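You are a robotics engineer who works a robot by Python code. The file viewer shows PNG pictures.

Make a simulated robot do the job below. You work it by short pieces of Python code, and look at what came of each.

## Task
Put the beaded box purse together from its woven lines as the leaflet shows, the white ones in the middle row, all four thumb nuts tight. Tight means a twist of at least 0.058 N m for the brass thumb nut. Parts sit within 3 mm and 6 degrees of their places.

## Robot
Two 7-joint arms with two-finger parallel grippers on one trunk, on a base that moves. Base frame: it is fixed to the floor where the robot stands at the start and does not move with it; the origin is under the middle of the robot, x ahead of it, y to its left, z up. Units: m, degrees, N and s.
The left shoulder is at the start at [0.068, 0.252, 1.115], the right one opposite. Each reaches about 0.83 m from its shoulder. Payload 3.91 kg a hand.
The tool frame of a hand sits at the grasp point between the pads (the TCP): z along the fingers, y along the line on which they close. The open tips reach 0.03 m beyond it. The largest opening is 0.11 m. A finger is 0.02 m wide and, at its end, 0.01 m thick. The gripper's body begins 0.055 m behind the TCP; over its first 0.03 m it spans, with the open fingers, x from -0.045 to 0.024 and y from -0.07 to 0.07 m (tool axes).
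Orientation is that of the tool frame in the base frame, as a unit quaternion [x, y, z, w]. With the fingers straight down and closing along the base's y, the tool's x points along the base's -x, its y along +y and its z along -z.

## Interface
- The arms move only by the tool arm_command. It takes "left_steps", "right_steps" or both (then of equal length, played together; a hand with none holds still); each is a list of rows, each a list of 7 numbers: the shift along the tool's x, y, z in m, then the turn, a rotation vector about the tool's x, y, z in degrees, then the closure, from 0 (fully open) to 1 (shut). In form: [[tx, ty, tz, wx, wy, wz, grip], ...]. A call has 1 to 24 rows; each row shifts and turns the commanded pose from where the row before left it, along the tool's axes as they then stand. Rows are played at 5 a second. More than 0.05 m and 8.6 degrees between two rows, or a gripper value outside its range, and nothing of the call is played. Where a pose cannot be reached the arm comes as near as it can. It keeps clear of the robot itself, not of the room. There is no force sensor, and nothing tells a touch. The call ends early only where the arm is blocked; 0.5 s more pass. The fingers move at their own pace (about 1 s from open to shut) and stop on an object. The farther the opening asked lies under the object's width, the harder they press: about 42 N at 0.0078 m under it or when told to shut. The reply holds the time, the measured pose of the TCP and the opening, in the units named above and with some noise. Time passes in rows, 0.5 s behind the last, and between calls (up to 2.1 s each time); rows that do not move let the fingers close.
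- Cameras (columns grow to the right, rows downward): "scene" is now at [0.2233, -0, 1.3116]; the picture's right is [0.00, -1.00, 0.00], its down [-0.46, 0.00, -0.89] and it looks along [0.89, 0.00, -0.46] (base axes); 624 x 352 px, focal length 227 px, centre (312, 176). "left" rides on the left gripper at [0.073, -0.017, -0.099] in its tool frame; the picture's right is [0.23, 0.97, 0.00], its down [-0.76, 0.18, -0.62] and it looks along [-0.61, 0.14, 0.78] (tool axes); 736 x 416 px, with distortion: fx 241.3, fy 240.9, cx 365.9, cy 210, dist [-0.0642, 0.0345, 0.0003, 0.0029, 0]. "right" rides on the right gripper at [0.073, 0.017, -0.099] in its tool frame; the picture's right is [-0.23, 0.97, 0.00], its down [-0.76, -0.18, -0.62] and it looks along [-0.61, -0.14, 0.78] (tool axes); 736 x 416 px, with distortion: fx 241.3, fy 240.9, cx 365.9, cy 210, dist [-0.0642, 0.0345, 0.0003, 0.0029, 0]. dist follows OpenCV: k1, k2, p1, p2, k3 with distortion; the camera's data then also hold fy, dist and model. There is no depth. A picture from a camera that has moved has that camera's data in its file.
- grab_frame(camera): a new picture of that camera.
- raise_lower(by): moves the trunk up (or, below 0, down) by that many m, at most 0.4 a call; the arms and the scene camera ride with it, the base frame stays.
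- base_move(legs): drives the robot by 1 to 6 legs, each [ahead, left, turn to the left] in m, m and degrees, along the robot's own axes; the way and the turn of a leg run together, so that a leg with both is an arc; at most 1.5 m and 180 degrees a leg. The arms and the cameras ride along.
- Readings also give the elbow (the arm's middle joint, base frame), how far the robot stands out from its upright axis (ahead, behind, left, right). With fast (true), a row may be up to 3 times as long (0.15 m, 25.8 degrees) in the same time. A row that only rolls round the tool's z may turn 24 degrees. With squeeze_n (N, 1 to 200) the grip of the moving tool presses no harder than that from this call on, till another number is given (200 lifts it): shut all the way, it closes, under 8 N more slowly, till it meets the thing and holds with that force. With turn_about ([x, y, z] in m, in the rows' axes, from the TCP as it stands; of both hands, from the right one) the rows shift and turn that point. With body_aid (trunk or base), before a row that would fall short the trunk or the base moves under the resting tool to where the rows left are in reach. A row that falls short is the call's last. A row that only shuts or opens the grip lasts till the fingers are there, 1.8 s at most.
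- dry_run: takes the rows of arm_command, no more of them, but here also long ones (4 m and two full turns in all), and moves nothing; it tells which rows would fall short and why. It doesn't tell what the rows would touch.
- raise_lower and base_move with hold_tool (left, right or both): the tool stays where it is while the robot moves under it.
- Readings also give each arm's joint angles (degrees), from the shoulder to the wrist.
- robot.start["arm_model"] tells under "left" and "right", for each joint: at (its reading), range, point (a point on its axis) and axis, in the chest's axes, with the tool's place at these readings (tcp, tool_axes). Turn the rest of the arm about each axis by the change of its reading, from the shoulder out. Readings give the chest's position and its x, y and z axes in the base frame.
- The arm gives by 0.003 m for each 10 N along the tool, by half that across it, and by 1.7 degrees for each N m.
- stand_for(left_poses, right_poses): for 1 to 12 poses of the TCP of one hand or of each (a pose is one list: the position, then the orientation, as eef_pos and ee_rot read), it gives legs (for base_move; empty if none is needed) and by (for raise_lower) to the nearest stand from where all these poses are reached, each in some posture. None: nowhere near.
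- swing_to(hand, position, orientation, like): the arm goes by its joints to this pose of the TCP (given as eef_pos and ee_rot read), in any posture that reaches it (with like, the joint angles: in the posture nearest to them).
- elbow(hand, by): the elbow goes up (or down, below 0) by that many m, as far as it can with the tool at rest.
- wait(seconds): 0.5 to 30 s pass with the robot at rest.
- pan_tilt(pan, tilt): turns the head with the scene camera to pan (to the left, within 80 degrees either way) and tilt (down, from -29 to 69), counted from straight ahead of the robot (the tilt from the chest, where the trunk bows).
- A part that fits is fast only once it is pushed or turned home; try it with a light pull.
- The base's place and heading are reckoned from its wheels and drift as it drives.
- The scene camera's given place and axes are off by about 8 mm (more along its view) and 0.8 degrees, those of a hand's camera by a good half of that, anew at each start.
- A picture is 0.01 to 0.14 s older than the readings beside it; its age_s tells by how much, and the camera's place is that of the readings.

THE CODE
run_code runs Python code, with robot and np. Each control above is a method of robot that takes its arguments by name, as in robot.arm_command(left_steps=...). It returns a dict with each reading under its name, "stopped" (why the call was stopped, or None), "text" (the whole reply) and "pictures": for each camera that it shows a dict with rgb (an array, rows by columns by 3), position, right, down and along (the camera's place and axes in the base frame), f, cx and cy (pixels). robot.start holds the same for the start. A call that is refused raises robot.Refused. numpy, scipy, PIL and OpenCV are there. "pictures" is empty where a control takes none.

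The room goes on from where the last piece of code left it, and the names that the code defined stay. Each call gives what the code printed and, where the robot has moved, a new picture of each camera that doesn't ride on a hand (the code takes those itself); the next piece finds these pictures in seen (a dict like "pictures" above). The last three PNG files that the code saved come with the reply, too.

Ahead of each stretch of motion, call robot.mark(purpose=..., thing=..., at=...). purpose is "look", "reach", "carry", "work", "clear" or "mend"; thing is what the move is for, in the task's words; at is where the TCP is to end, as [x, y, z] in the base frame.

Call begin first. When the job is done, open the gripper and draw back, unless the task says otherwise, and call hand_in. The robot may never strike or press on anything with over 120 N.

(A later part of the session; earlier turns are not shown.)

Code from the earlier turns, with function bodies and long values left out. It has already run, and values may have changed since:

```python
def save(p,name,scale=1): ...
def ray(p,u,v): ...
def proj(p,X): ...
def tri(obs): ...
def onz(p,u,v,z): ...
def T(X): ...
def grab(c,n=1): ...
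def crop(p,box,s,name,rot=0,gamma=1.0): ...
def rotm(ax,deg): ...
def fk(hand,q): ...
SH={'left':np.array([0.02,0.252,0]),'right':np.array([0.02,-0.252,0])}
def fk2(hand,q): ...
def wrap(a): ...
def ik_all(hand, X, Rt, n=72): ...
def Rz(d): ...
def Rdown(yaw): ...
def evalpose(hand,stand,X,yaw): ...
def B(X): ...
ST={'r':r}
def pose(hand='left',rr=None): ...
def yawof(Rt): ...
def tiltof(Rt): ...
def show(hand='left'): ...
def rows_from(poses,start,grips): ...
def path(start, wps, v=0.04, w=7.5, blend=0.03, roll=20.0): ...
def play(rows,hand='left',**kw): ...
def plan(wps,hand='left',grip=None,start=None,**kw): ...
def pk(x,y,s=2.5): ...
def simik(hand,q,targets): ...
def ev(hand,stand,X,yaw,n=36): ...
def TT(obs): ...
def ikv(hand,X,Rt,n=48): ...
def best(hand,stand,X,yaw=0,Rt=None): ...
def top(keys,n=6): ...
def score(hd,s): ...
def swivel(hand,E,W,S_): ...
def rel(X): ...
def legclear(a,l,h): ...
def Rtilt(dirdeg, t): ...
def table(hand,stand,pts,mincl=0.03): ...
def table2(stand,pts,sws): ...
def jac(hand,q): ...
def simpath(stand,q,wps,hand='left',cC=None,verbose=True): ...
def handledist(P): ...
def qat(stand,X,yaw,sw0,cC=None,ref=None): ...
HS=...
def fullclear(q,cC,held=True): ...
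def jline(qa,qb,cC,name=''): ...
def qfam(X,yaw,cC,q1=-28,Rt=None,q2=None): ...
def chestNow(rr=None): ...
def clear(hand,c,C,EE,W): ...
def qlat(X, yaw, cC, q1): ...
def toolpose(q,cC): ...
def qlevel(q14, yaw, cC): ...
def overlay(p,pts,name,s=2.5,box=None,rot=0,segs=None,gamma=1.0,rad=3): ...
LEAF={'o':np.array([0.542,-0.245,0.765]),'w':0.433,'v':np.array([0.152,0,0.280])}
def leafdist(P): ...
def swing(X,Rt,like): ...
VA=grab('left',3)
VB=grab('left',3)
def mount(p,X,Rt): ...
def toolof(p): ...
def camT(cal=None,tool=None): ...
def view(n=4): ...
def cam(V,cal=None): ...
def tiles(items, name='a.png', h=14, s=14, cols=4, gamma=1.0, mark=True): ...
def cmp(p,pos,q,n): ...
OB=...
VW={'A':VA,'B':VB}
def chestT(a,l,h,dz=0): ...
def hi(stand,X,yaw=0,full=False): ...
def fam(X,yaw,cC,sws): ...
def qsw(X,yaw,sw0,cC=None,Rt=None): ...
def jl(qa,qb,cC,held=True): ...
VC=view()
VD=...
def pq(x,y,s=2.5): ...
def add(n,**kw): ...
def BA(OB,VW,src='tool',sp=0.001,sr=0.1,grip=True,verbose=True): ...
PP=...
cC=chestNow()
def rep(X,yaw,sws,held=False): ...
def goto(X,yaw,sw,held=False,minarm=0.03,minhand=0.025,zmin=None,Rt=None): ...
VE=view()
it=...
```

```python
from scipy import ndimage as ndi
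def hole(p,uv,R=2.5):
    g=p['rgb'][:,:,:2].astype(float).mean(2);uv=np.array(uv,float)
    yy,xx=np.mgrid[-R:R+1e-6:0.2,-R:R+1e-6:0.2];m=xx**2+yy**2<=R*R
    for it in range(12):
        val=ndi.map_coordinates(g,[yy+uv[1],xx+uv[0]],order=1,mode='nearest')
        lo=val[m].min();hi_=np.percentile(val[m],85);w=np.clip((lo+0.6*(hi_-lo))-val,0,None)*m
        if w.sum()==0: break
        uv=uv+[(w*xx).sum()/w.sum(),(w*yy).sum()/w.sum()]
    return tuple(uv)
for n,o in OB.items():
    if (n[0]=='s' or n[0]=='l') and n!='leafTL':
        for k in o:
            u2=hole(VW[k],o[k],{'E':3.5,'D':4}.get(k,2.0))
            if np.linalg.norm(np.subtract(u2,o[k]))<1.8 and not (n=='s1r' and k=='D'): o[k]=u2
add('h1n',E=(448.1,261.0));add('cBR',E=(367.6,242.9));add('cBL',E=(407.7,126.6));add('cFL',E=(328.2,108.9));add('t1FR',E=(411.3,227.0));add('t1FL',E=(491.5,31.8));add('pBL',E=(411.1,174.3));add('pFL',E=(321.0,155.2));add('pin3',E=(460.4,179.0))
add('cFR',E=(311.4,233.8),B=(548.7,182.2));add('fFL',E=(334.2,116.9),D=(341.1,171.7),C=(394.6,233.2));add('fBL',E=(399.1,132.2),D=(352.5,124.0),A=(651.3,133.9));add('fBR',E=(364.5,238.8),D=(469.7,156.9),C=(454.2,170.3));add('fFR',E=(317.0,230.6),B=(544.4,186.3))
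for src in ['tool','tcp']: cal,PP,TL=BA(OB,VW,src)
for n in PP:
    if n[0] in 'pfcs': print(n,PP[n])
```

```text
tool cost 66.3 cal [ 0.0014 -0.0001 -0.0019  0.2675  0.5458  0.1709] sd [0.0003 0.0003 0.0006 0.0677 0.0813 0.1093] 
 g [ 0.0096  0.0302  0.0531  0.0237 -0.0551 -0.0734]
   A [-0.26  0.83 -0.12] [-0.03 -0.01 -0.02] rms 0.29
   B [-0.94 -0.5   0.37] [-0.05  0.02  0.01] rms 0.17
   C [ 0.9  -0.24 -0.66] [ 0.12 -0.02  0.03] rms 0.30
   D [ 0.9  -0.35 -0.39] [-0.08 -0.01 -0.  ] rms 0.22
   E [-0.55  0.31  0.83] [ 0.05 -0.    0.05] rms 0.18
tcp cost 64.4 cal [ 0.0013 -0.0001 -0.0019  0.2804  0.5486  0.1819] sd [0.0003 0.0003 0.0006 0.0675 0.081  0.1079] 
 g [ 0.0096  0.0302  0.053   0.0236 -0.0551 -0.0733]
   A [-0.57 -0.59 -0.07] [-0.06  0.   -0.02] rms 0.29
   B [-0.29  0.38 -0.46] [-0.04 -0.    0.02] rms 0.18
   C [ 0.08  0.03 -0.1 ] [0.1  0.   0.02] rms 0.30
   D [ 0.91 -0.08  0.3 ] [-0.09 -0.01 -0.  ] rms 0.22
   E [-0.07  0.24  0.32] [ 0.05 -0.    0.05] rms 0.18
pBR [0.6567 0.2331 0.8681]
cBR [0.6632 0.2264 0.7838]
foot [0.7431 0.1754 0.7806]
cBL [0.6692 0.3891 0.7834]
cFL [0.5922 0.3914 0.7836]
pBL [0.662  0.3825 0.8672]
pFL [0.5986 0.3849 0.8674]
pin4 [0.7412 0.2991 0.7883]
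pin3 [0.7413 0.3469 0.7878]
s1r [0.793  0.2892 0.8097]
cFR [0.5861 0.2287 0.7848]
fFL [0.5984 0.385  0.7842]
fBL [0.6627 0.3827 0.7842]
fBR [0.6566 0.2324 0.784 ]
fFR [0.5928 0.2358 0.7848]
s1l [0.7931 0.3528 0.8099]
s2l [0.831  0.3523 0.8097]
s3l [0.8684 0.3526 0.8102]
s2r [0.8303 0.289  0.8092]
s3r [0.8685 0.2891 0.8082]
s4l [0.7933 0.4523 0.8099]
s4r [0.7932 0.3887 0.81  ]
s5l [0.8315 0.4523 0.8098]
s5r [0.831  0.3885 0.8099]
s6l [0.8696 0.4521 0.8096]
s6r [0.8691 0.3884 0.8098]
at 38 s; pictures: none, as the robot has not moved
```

```python
CAL=np.array([0.00135,-0.0001,-0.0019,0.275,0.547,0.177]);TL0=TL
def clo(w): return float(np.clip(1-w/0.11,0,1))
def mv(wps,grip=None,pre=None,post=None,v=0.035,**kw):
    pk_={k:kw.pop(k) for k in ['w','blend'] if k in kw}
    rows=plan(wps,grip=grip,v=v,**pk_)
    rows=(pre or [])+rows+(post or [])
    return play(rows,**kw)
def still(g,n=1): return [[0,0,0,0,0,0,g]]*n
r=mv([([0.6305,0.3838,0.826],Rdown(267.8))],grip=clo(0.088),v=0.025);show()
VF=view();VF['tcp']=pose();VW['F']=VF
r=play(still(1.0),squeeze_n=12);show()
V1=view()
robot.mark(purpose="carry",thing="base plate, to a place clear of the leaflet",at=list(B([0.6225,0.4298,0.826])))
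X,Rt=pose()
r=mv([(X+[-0.0012,0.007,0],Rt)],v=0.004);show()
V2=view()
overlay(V1,[proj(cam(V1),PP[n])[0] for n in ['fBL','fFL','cBL','cFL','t1FR','pin3']],'a.png',s=2)
overlay(V2,[proj(cam(V2),PP[n])[0] for n in ['fBL','fFL','cBL','cFL','t1FR','pin3']],'b.png',s=2)
```

```text
t 39.3 left [0.6307 0.3848 0.8262] yaw -92.33 tilt [-0.16 -0.03] w 0.0882 q [31.0, 125.0, -116.2, 110.9, 50.1, 24.6, -13.9] elb [0.635 0.238 1.287] stop None {"left joints allow a turn about the tool's z of": [250.0, -200.0]}
t 41.2 left [0.6307 0.3847 0.826 ] yaw -92.33 tilt [-0.06 -0.1 ] w 0.067 q [31.2, 125.1, -116.3, 111.0, 50.1, 24.5, -14.0] elb [0.635 0.238 1.287] stop None {"left joints allow a turn about the tool's z of": [250.0, -200.0]}
t 42.1 left [0.6304 0.3908 0.8269] yaw -92.33 tilt [-0.06 -0.1 ] w 0.067 q [31.0, 124.6, -116.9, 109.8, 49.8, 25.7, -13.7] elb [0.636 0.24  1.285] stop None {"left joints allow a turn about the tool's z of": [250.0, -200.0]}
at 42 s; pictures: scene, a.png, b.png
```

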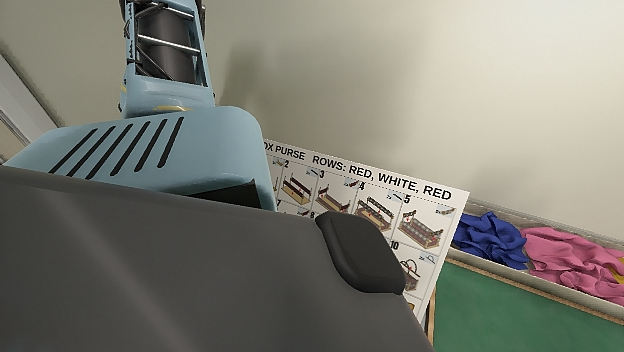

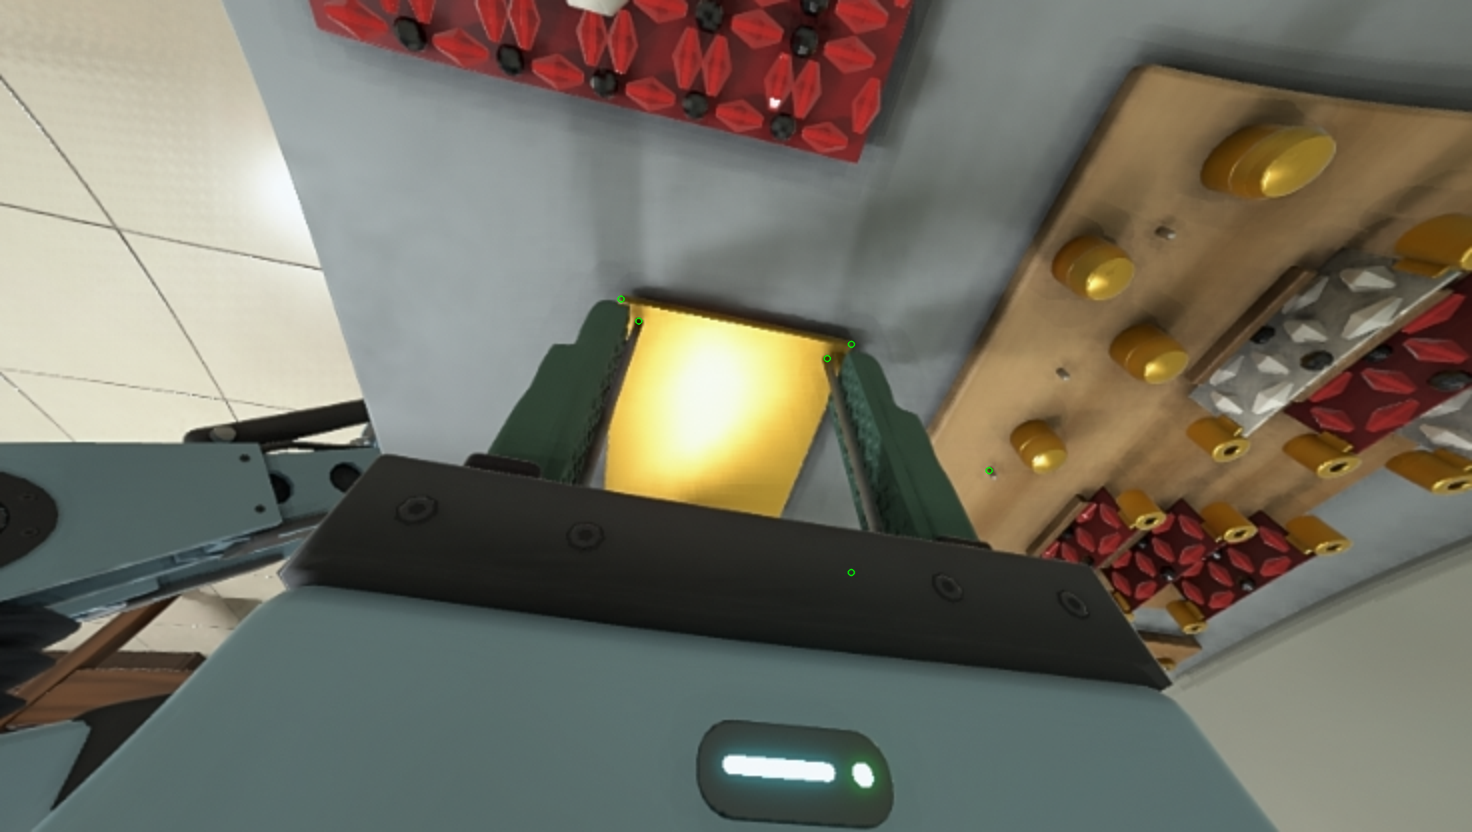

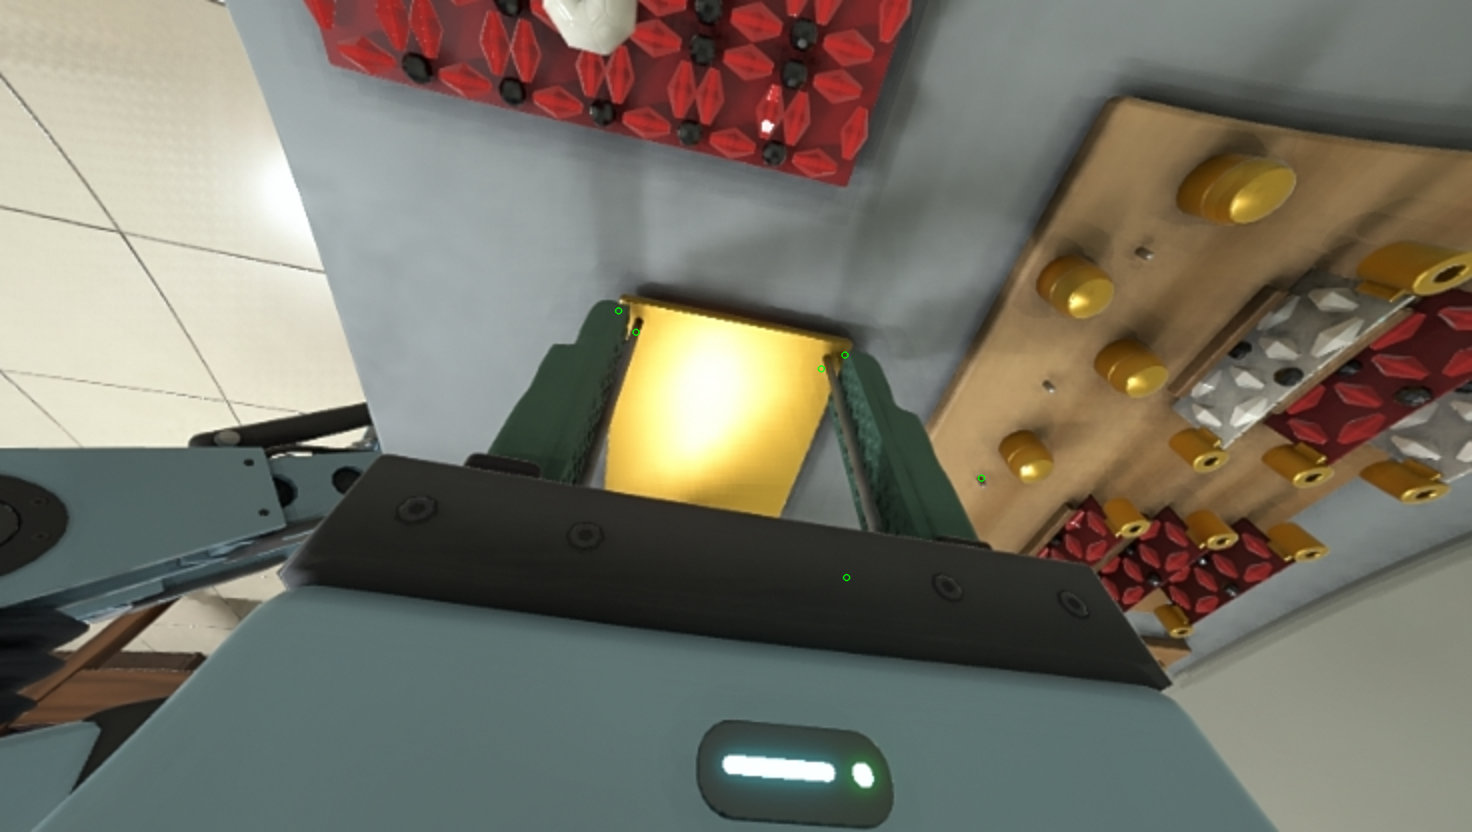

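```python
print(tri([(cam(V1),*pq(858,162,2)),(cam(VE),*pq(1017,152)),(cam(VD),*pq(749,307))]))
print(tri([(cam(V1),*pq(317,28,2)),(cam(VE),*pq(604,47)),(cam(VD),*pq(728,527))]))
print([onz(cam(VD),*pq(x,y),0.786) for x,y in [(637,281),(749,307),(728,527)]])
print('knob',tri([(cam(VB),*pk(493,357)),(cam(V2),*pq(590,8,2))]))
```

```text
(array([0.6516, 0.4425, 0.7881]), [np.float64(0.0007795951335886825), np.float64(0.0005345798861826949), np.float64(0.00034315046237717867)])
(array([0.5216, 0.446 , 0.7889]), [np.float64(0.0011929360552932373), np.float64(0.000792695616766588), np.float64(0.0006759753263065951)])
[array([0.6516, 0.4931, 0.786 ]), array([0.6506, 0.4426, 0.786 ]), array([0.5182, 0.4465, 0.786 ])]
knob (array([0.5887, 0.4664, 0.8097]), [np.float64(0.0005165499607258081), np.float64(0.0005165499607256533)])
at 42 s; pictures: none, as the robot has not moved
```

```python
X,Rt=pose()
r=mv([(np.array([0.623,0.4282,0.8262]),Rt)],v=0.012);show()
V3=view()
robot.mark(purpose="clear",thing="base plate",at=list(B([0.623,0.4282,0.915])))
X,Rt=pose()
r=mv([(X+[0,0,0.089],Rt)],grip=clo(0.086),pre=still(clo(0.086)),v=0.03);show()
VG=view();VG['tcp']=pose();VW['G']=VG
sh=np.array([-0.0077,0.0437,0])
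overlay(VG,[proj(cam(VG),PP[n]+sh)[0] for n in ['fBL','fFL','fBR','fFR','pFL','pBL','cBL','cFL','cBR','cFR']],'a.png')
```

```text
t 43.4 left [0.6241 0.427  0.8262] yaw -92.49 tilt [-0.03 -0.25] w 0.067 q [33.7, 121.3, -124.0, 102.8, 49.7, 31.6, -14.7] elb [0.637 0.249 1.271] stop None {"left joints allow a turn about the tool's z of": [240.0, -200.0]}
t 45.1 left [0.623  0.4285 0.9141] yaw -92.49 tilt [-0.13  0.22] w 0.0857 q [24.0, 131.7, -121.8, 105.9, 43.5, 40.9, -9.8] elb [0.632 0.208 1.324] stop None {"left joints allow a turn about the tool's z of": [210.0, -200.0]}
at 45 s; pictures: scene, a.png
```

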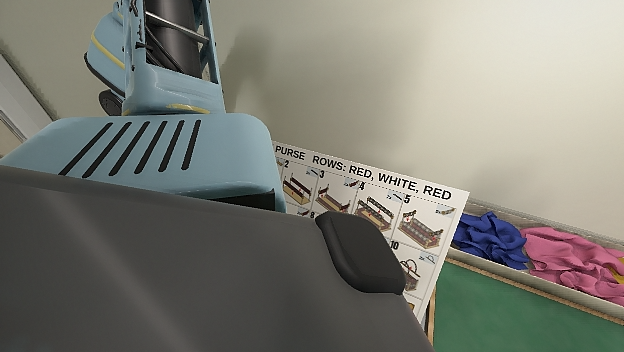

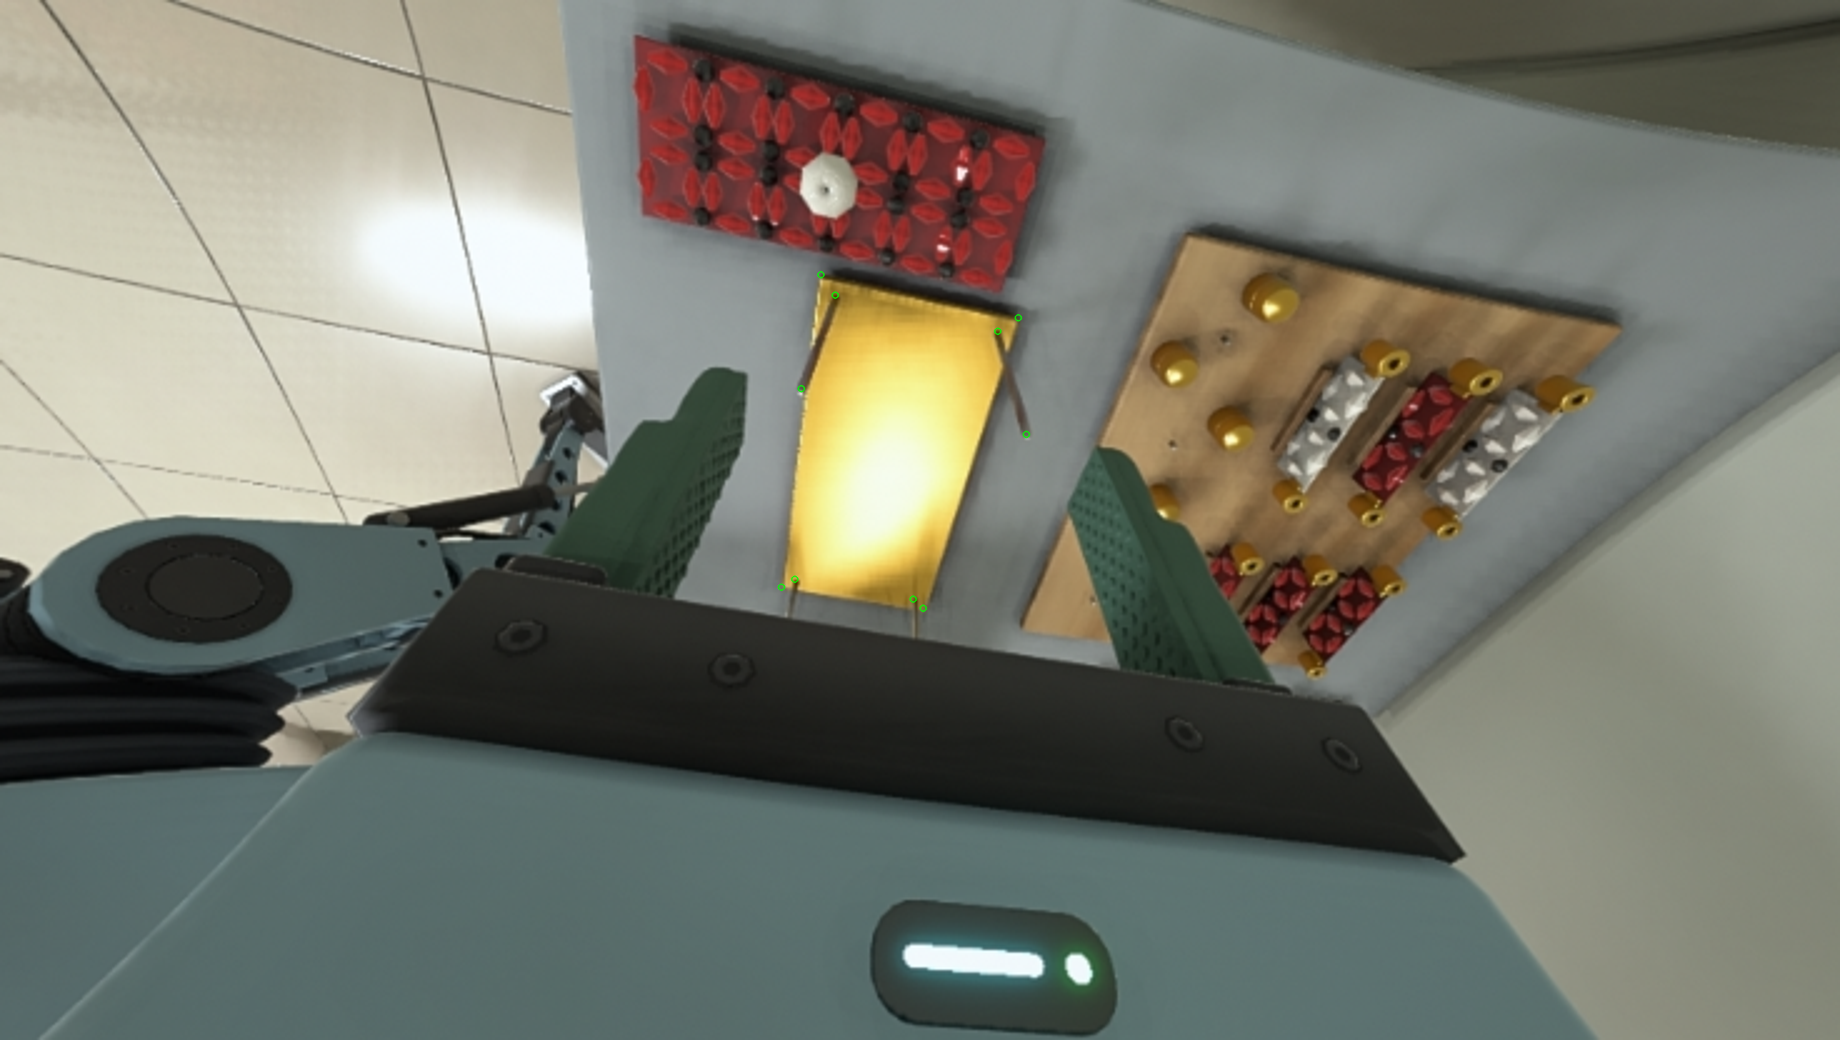

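```python
def hray(V,uv):
    o,d=ray(cam(V),*uv);return o[:2],d[:2]/np.linalg.norm(d[:2])
def cross2(rs):
    A=np.zeros((2,2));b=np.zeros(2)
    for o,d in rs: M=np.eye(2)-np.outer(d,d);A+=M;b+=M@o
    return np.linalg.solve(A,b)
print('wall corner',cross2([hray(VC,pq(440,313)),hray(VC,pq(10,515)),hray(VG,pq(1450,69)),hray(VG,pq(1830,26))]))
print('table BL',onz(cam(VC),*pq(432,294),0.78),'back edge',onz(cam(VB),*pk(1228,1030),0.78),onz(cam(VB),*pk(955,410),0.78),onz(cam(VA),*pk(1420,895),0.78))
for n,uv in {'l4n':None,'l5f':pk(1221,817),'l6f':pk(1289,859),'l4f':pk(1159,778),'l3n':OB['l3n']['A'],'l1n':OB['l1n']['A'],'l1f':OB['l1f']['A'],'l2n':OB['l2n']['A'],'l2f':OB['l2f']['A'],'l3f':OB['l3f']['A']}.items():
    if uv: print(n,onz(camT(CAL,TL0['A']),*uv,0.7965))
cC=chestNow();q0=np.array(ST['r']['left_joint angles'])
qV=qsw([0.80,0.30,0.93],215,85);print(qV.round(),jl(q0,qV,cC,False))
simpath(None,qV,[('l1hi',[0.862,-0.01,0.90],178),('l1',[0.864,-0.01,0.8225],178),('l1hi',[0.864,-0.01,0.915],178),('via',[0.82,0.29,0.94],210)],cC=cC)
print('rows only');simpath(None,q0,[('via',[0.82,0.29,0.93],210),('l1hi',[0.862,-0.01,0.90],178),('l1',[0.864,-0.01,0.8225],178)],cC=cC)
for l in [-0.01,-0.195]:
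    qL=qsw([0.86,l,0.90],178,55);print('swing',qL.round(),jl(qV,qL,cC,False))
```

```text
wall corner [0.9824 0.5725]
table BL [0.9804 0.5219 0.78  ] back edge [ 0.9653 -0.1451  0.78  ] [0.9815 0.3014 0.78  ] [ 0.9621 -0.2682  0.78  ]
l5f [ 0.9341 -0.1592  0.7965]
l6f [ 0.9332 -0.1962  0.7965]
l4f [ 0.9354 -0.1227  0.7965]
l3n [ 0.7864 -0.0816  0.7965]
l1n [ 0.7886 -0.0076  0.7965]
l1f [ 0.9375 -0.012   0.7965]
l2n [ 0.7875 -0.0446  0.7965]
l2f [ 0.9379 -0.0496  0.7965]
l3f [ 0.9365 -0.0865  0.7965]
[ 30. 138. -85. 101.  -8.  38.   7.] (array([ 0.099,  0.047,  0.903,  5.334, 51.615]), [[0.62, 0.43, 0.91], [0.66, 0.39, 0.9], [0.71, 0.36, 0.9], [0.75, 0.33, 0.91], [0.8, 0.3, 0.93]])
   l1hi cl 0.079 lim 1 sw 83 [-3, 146, -33, 104, -14, 32, 16] [0.68 0.04 1.33]
   l1 cl 0.059 lim 2 sw 84 [-15, 141, -27, 101, -15, 24, 17] [0.72 0.03 1.28]
   l1hi cl 0.063 lim 0 sw 82 [-1, 147, -33, 104, -14, 34, 16] [0.67 0.04 1.34]
   via cl 0.094 lim 1 sw 83 [29, 137, -81, 98, -10, 41, 6] [0.62 0.19 1.34]
rows only
   via cl 0.103 lim 8 sw 105 [8, 139, -82, 98, 23, 41, -20] [0.67 0.13 1.33]
   l1hi cl 0.089 lim -11 sw 102 [-13, 158, -41, 104, 22, 34, -13] [ 0.67 -0.04  1.33]
   l1 cl 0.057 lim -10 sw 100 [-22, 151, -34, 101, 24, 25, -15] [ 0.71 -0.03  1.28]
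swing [ 11. 128. -24. 105. -54.  45.  46.] (array([ 0.085,  0.034,  0.896,  4.741, 60.573]), [[0.8, 0.3, 0.93], [0.83, 0.22, 0.91], [0.84, 0.14, 0.9], [0.85, 0.07, 0.9], [0.86, -0.01, 0.9]])
swing [-19. 139.  10.  90. -48.  50.  59.] (array([ 0.087, -0.004,  0.9  ,  4.454, 94.966]), [[0.8, 0.3, 0.93], [0.87, 0.19, 0.94], [0.9, 0.06, 0.93], [0.9, -0.07, 0.91], [0.86, -0.2, 0.9]])
at 45 s; pictures: none, as the robot has not moved
```

```python
def fullclear(q,cC,held=True):
    c,C=cC;X,Rt,E,W=fk2('left',q);a=clear('left',c,C,E[None],W)[0]
    H=HS if held else HS[:5]
    P=(H[:,:3]@Rt.T+X)@C.T+c
    h=np.minimum.reduce([leafdist(P),0.969+0.024*P[:,1]-P[:,0],0.572-P[:,1]])-H[:,3]
    return a,h.min(),c+C@X,C@Rt
cA,cB,cCc=[camT(CAL,TL0[k]) for k in 'ABC']
print('liner NR top',tri([(cA,*pk(765,798)),(cB,*pk(800,716))]),'NL top',tri([(cA,*pk(688,742)),(cB,*pk(783,633)),(cCc,*pq(1372,18))]))
print([onz(cA,*pk(x,y),0.85) for x,y in [(688,742),(857,562),(920,598),(765,798)]])
# arch top of the right handle: the ray meets the handle's upright plane
for x,y in [(857,492)]:
    o_,d_=ray(cB,*pk(x,y));print('arch',o_+d_*(0.165-o_[1])/d_[1])
cC=chestNow();q0=np.array(ST['r']['left_joint angles'])
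qV=qsw([0.81,0.28,0.94],60,65);print(qV.round(),jl(q0,qV,cC,False))
simpath(None,qV,[('l1hi',[0.85,-0.01,0.91],-2),('l1',[0.864,-0.01,0.8225],-2),('l1hi',[0.855,-0.01,0.925],-2),('via',[0.81,0.29,0.96],60)],cC=cC)
```

```text
liner NR top (array([0.804 , 0.0387, 0.8527]), [np.float64(0.0004215690688861407), np.float64(0.00042156906888618284)]) NL top (array([0.803 , 0.0919, 0.8432]), [np.float64(0.0004591757333881639), np.float64(0.0006563200502695365), np.float64(0.0003735048791611886)])
[array([0.8029, 0.0891, 0.85  ]), array([0.9338, 0.0832, 0.85  ]), array([0.9338, 0.0384, 0.85  ]), array([0.8043, 0.04  , 0.85  ])]
arch [0.8641 0.165  0.8606]
[  47.  137.  -81.  101.  -37.   45. -123.] (array([  0.099,   0.039,   0.891,  12.543, 113.506]), [[0.62, 0.43, 0.91], [0.66, 0.37, 0.89], [0.7, 0.33, 0.89], [0.75, 0.3, 0.91], [0.81, 0.28, 0.94]])
   l1hi cl 0.081 lim 10 sw 50 [17, 125, -24, 107, -59, 49, -130] [0.68 0.17 1.29]
   l1 cl 0.054 lim 22 sw 52 [-1, 118, -16, 101, -66, 41, -127] [0.72 0.15 1.23]
   l1hi cl 0.055 lim 21 sw 49 [18, 126, -24, 106, -58, 51, -131] [0.68 0.17 1.29]
   via cl 0.094 lim 8 sw 63 [50, 139, -81, 100, -37, 49, -124] [0.56 0.25 1.33]
at 45 s; pictures: none, as the robot has not moved
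```

```python
def lowest(qa,qb,cC,pts):
    zs=[]
    for t in np.linspace(0,1,25):
        X,Rt=toolpose(np.array(qa)*(1-t)+np.array(qb)*t,cC);zs.append((np.array(pts)@Rt.T+X)[:,2].min())
    return min(zs)
def goto(X,yaw,sw,pts=None,zmin=0.876,held=False,minarm=0.03,minhand=0.02,Rt=None,dry=False):
    cC=chestNow();q0=np.array(ST['r']['left_joint angles']);q=qsw(X,yaw,sw,cC,Rt);v=jl(q0,q,cC,held)
    w=ST['r']['left_width']/2+0.01
    pts=pts or ([[0.08,0,0.039],[-0.08,0,0.039]] if held else [[0.01,w,0.03],[0.01,-w,0.03],[-0.01,w,0.03],[-0.01,-w,0.03]])
    lo=lowest(q0,q,cC,pts)
    ok=v[0][0]>minarm and v[0][1]>minhand and lo>zmin and abs(q[6]-q0[6])<200
    print('swing',q.round().astype(int).tolist(),v[0],'lowest %.3f'%lo,'OK' if ok else ('UNSAFE',v[1]))
    if dry: return ok
    if not ok: raise RuntimeError('unsafe swing')
    return swing(X,Rdown(yaw) if Rt is None else Rt,q)
for X,y,s in [([0.80,0.28,0.98],60,70),([0.80,0.28,1.0],60,70),([0.80,0.28,0.97],70,85),([0.80,0.28,0.96],75,90)]: goto(X,y,s,dry=True)
```

```text
swing [42, 143, -80, 103, -28, 47, -130] [  0.099   0.039   0.906  10.832 120.411] lowest 0.870 ('UNSAFE', [[0.62, 0.43, 0.91], [0.67, 0.37, 0.91], [0.71, 0.33, 0.91], [0.75, 0.3, 0.94], [0.8, 0.28, 0.98]])
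swing [51, 144, -78, 102, -37, 54, -123] [  0.099   0.039   0.904  14.707 113.11 ] lowest 0.866 ('UNSAFE', [[0.62, 0.43, 0.91], [0.67, 0.36, 0.9], [0.71, 0.31, 0.92], [0.75, 0.29, 0.95], [0.8, 0.28, 1.0]])
swing [29, 144, -82, 103, -7, 42, -136] [  0.099   0.039   0.913   5.649 126.697] lowest 0.881 OK
swing [24, 143, -82, 103, 0, 40, -137] [  0.099   0.039   0.914   4.152 127.617] lowest 0.883 OK
at 45 s; pictures: none, as the robot has not moved
```

```python
robot.mark(purpose="reach",thing="first red long line",at=list(B([0.864,-0.01,0.8225])))
r=goto([0.80,0.28,0.965],70,85);show()
VH=view();VH['tcp']=pose();VW['H']=VH
rows=plan([([0.835,0.10,0.935],Rdown(25)),([0.86,-0.01,0.885],Rdown(-1.9))],grip=clo(0.028),v=0.035)
d=robot.dry_run(left_steps=rows);print(len(rows),d['text'])
if 'every row is in reach' in d:
    r=play(rows);show()
    VI=view();VI['tcp']=pose();VW['I']=VI
    overlay(VI,[proj(cam(VI),PP[n])[0] for n in ['l1n','l1f','l2n','l2f','l3n','l3f']],'a.png')
crop(VH,(0,0,736,416),2,'b.png')
```

```text
swing [29, 143, -82, 103, -8, 41, -136] [  0.099   0.039   0.912   5.618 126.524] lowest 0.880 OK
t 48.7 left [0.8002 0.2793 0.9648] yaw 69.71 tilt [0. 0.] w 0.0857 q [31.4, 143.1, -81.5, 103.0, -12.2, 41.4, -132.8] elb [0.592 0.186 1.366] stop None {}
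11 every row is in reach
t 51.3 left [ 0.8627 -0.0115  0.8852] yaw -1.71 tilt [-0.03  0.11] w 0.0468 q [4.4, 131.9, -24.6, 103.8, -45.9, 38.9, -138.6] elb [0.696 0.114 1.301] stop None {"left joints allow a turn about the tool's z of": [50.0, -340.0]}
at 51 s; pictures: scene, a.png, b.png
```

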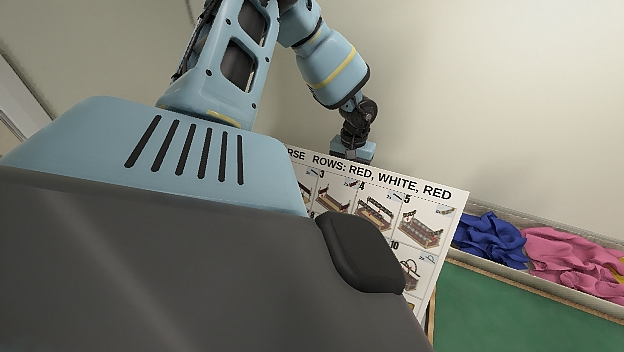

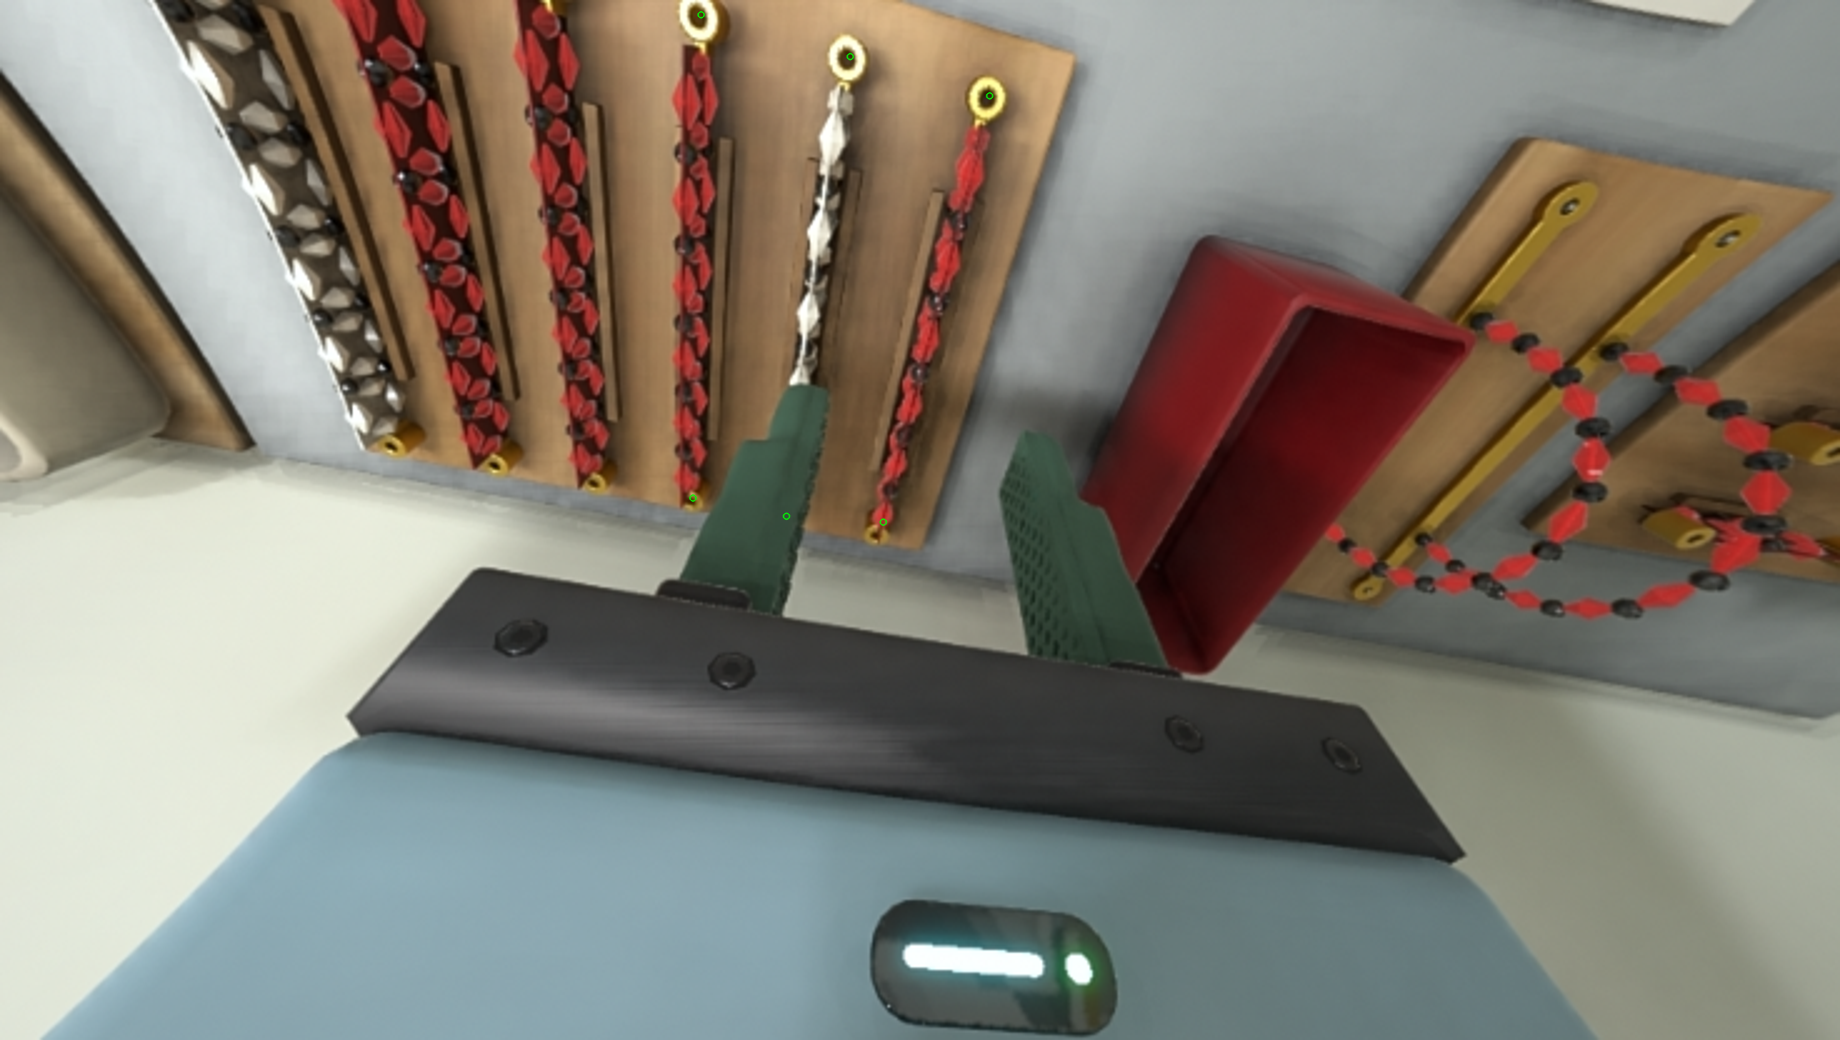

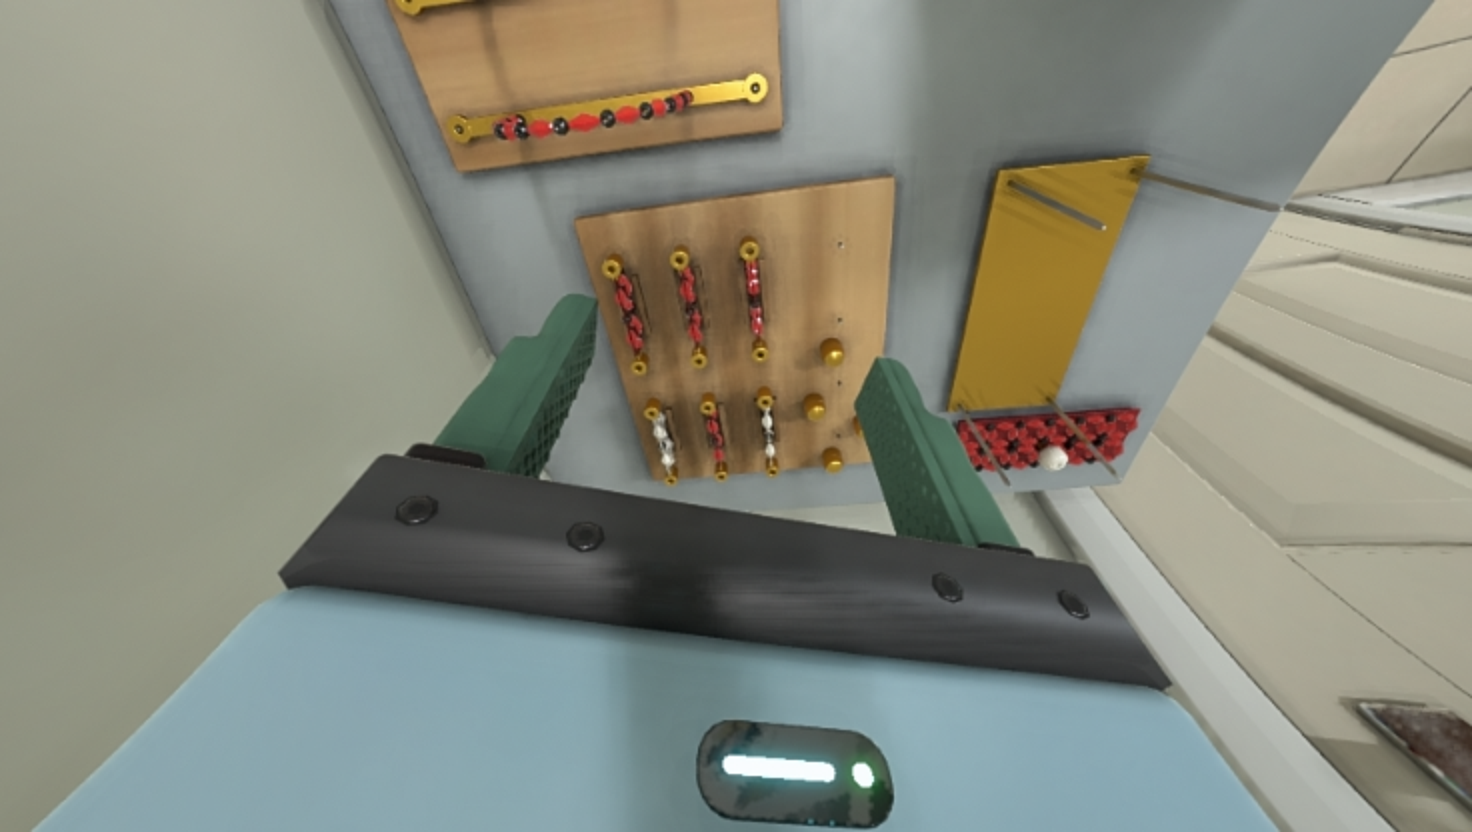

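```python
for n,xy in {'l1n':(987,97),'l2n':(847,58),'l3n':(699,16)}.items(): add(n,I=hole(VI,pq(*xy),5))
add('l4f',I=pq(594,484));add('l5f',I=pq(495,465),A=hole(VA,pk(1221,817),2));add('l6f',I=pq(393,446),A=hole(VA,pk(1289,859),2));add('h2n',I=pq(1570,206));add('h1n',I=pq(1727,238));add('h2f',I=pq(1366,590));add('trayc',I=pq(1076,56));add('foot',I=pq(1732,25))
add('l1f',I=pq(876,533))
for n,xy in {'s1r':(749,250),'s2r':(680,258),'s3r':(611,267),'s1l':(760,353),'s2l':(699,358),'s3l':(639,368),'s4r':(765,401)}.items(): add(n,H=hole(VH,pq(*xy,2),2.2))
add('h1n',H=pq(755,88,2));add('t1FR',H=pq(893,177,2))
tiles([(VW[k],OB[n][k],n+k) for n in OB for k in OB[n] if k in 'IH'],h=9,s=12,cols=8)
cal,PP,TL=BA(OB,VW,'tcp')
for n in PP:
    if n[0] in 'lht': print(n,PP[n])
```

```text
tcp cost 272.1 cal [ 0.0013 -0.0001 -0.0019  0.2783  0.5689  0.1541] sd [0.0003 0.0003 0.0006 0.066  0.0777 0.1029] 
 g [ 0.0096  0.0302  0.0531  0.0236 -0.0551 -0.0734]
   A [-0.13 -0.55  0.14] [-0.08 -0.05 -0.02] rms 0.29
   B [ 0.01  0.58 -0.68] [-0.02 -0.04  0.02] rms 0.39
   C [ 0.37  0.16 -0.15] [ 0.12 -0.01  0.03] rms 0.30
   D [ 1.02 -0.02  0.1 ] [-0.08 -0.02  0.  ] rms 0.24
   E [0.12 0.27 0.18] [ 0.05 -0.02  0.06] rms 0.19
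   H [-0.35 -0.26  0.15] [-0.01  0.04  0.  ] rms 0.25
   I [-1.05 -0.17  0.22] [ 0.    0.07 -0.01] rms 6.71
l1n [ 0.7893 -0.0084  0.8004]
l1f [ 0.939  -0.0126  0.796 ]
l2n [ 0.7882 -0.0448  0.7991]
l2f [ 0.9365 -0.0498  0.8016]
l3n [ 0.7871 -0.0816  0.7987]
l3f [ 0.9353 -0.0863  0.8011]
l4f [ 0.9351 -0.1234  0.798 ]
h2n [0.7816 0.1675 0.7895]
h2f [0.9214 0.1504 0.8138]
h1n [0.7826 0.2173 0.7891]
trayc [0.7757 0.0143 0.7831]
t1FR [0.7122 0.2667 0.7844]
t1FL [0.7116 0.475  0.7841]
t2FL [0.7706 0.2365 0.7847]
t2FR [0.769  0.1489 0.7849]
leafTL [0.7025 0.1756 1.0424]
l5f [ 0.9343 -0.1604  0.7974]
l6f [ 0.9336 -0.1976  0.7966]
at 51 s; pictures: a.png
```

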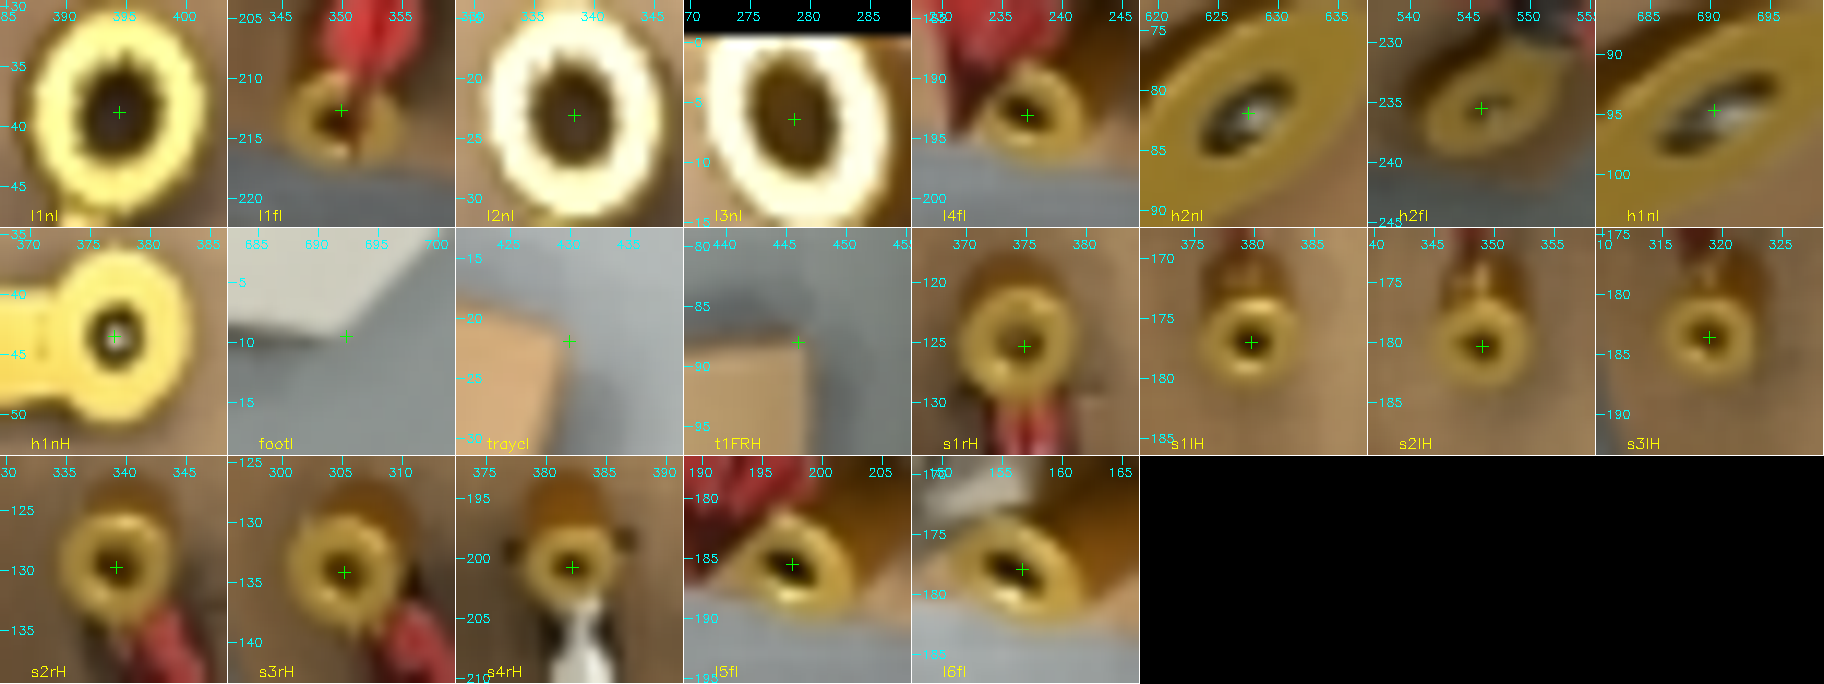

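```python
OB['h1f']={'I':OB['h2f'].pop('I'),'H':pq(461,128,2)};OB['l1f']['I']=(350.0,213.4)
cal,PP,TL=BA(OB,VW,'tcp',verbose=False);print(cal)
CAL=cal.copy()
for n in ['l1n','l1f','l2n','l2f','l3n','l3f','h1n','h1f','h2n','h2f']: print(n,PP[n])
c_=cam(VI);uv=np.array(OB['l1n']['I'])
print('ring',np.linalg.norm(onz(c_,uv[0]-7,uv[1],0.798)-onz(c_,uv[0]+7,uv[1],0.798)),'hole',np.linalg.norm(onz(c_,uv[0]-3.3,uv[1],0.798)-onz(c_,uv[0]+3.3,uv[1],0.798)))
n_=onz(c_,*OB['l1n']['I'],0.798);f_=onz(c_,*OB['l1f']['I'],0.798);dv=f_-n_;yw=np.degrees(np.arctan2(dv[1],dv[0]));print(n_,f_,np.linalg.norm(dv),yw)
def mvV(V,wps,**kw):
    # like mv, but the start is the hand's pose that belongs to picture V
    pk_={k:kw.pop(k) for k in ['w','blend','v','grip'] if k in kw};pre=kw.pop('pre',[]);post=kw.pop('post',[])
    return play(pre+plan(wps,start=V['tool'],**pk_)+post,**kw)
tgt=n_+dv/np.linalg.norm(dv)*0.073;tgt[2]=0.823
r=mvV(VI,[(tgt,Rdown(yw))],v=0.02,grip=clo(0.026),squeeze_n=200);show()
VJ=view();VJ['tcp']=pose();print(VJ['tool'][0],tgt)
crop(VJ,(180,0,560,300),4,'a.png')
```

```text
[ 0.0013 -0.0001 -0.0019  0.288   0.5757  0.1699]
l1n [ 0.7891 -0.0079  0.7972]
l1f [ 0.9391 -0.0124  0.7961]
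l2n [ 0.788  -0.0448  0.7963]
l2f [ 0.9372 -0.0498  0.7996]
l3n [ 0.7869 -0.0818  0.7964]
l3f [ 0.9361 -0.0866  0.799 ]
h1n [0.7825 0.2172 0.7891]
h1f [0.9321 0.2134 0.7888]
h2n [0.7814 0.1674 0.7895]
h2f [0.9296 0.1609 0.794 ]
ring 0.009130643027781112 hole 0.004304401454220447
[ 0.7893 -0.0085  0.798 ] [ 0.9396 -0.0134  0.798 ] 0.1504161410603557 -1.8608006914611892
t 53.7 left [ 0.8623 -0.0083  0.8191] yaw -1.82 tilt [0. 0.] w 0.0258 q [-7.5, 128.2, -20.3, 101.2, -48.9, 31.5, -136.7] elb [0.725 0.098 1.262] stop None {"left joints allow a turn about the tool's z of": [50.0, -350.0]}
[ 0.8612 -0.0095  0.8198] [ 0.8622 -0.0108  0.823 ]
at 54 s; pictures: scene, a.png
```

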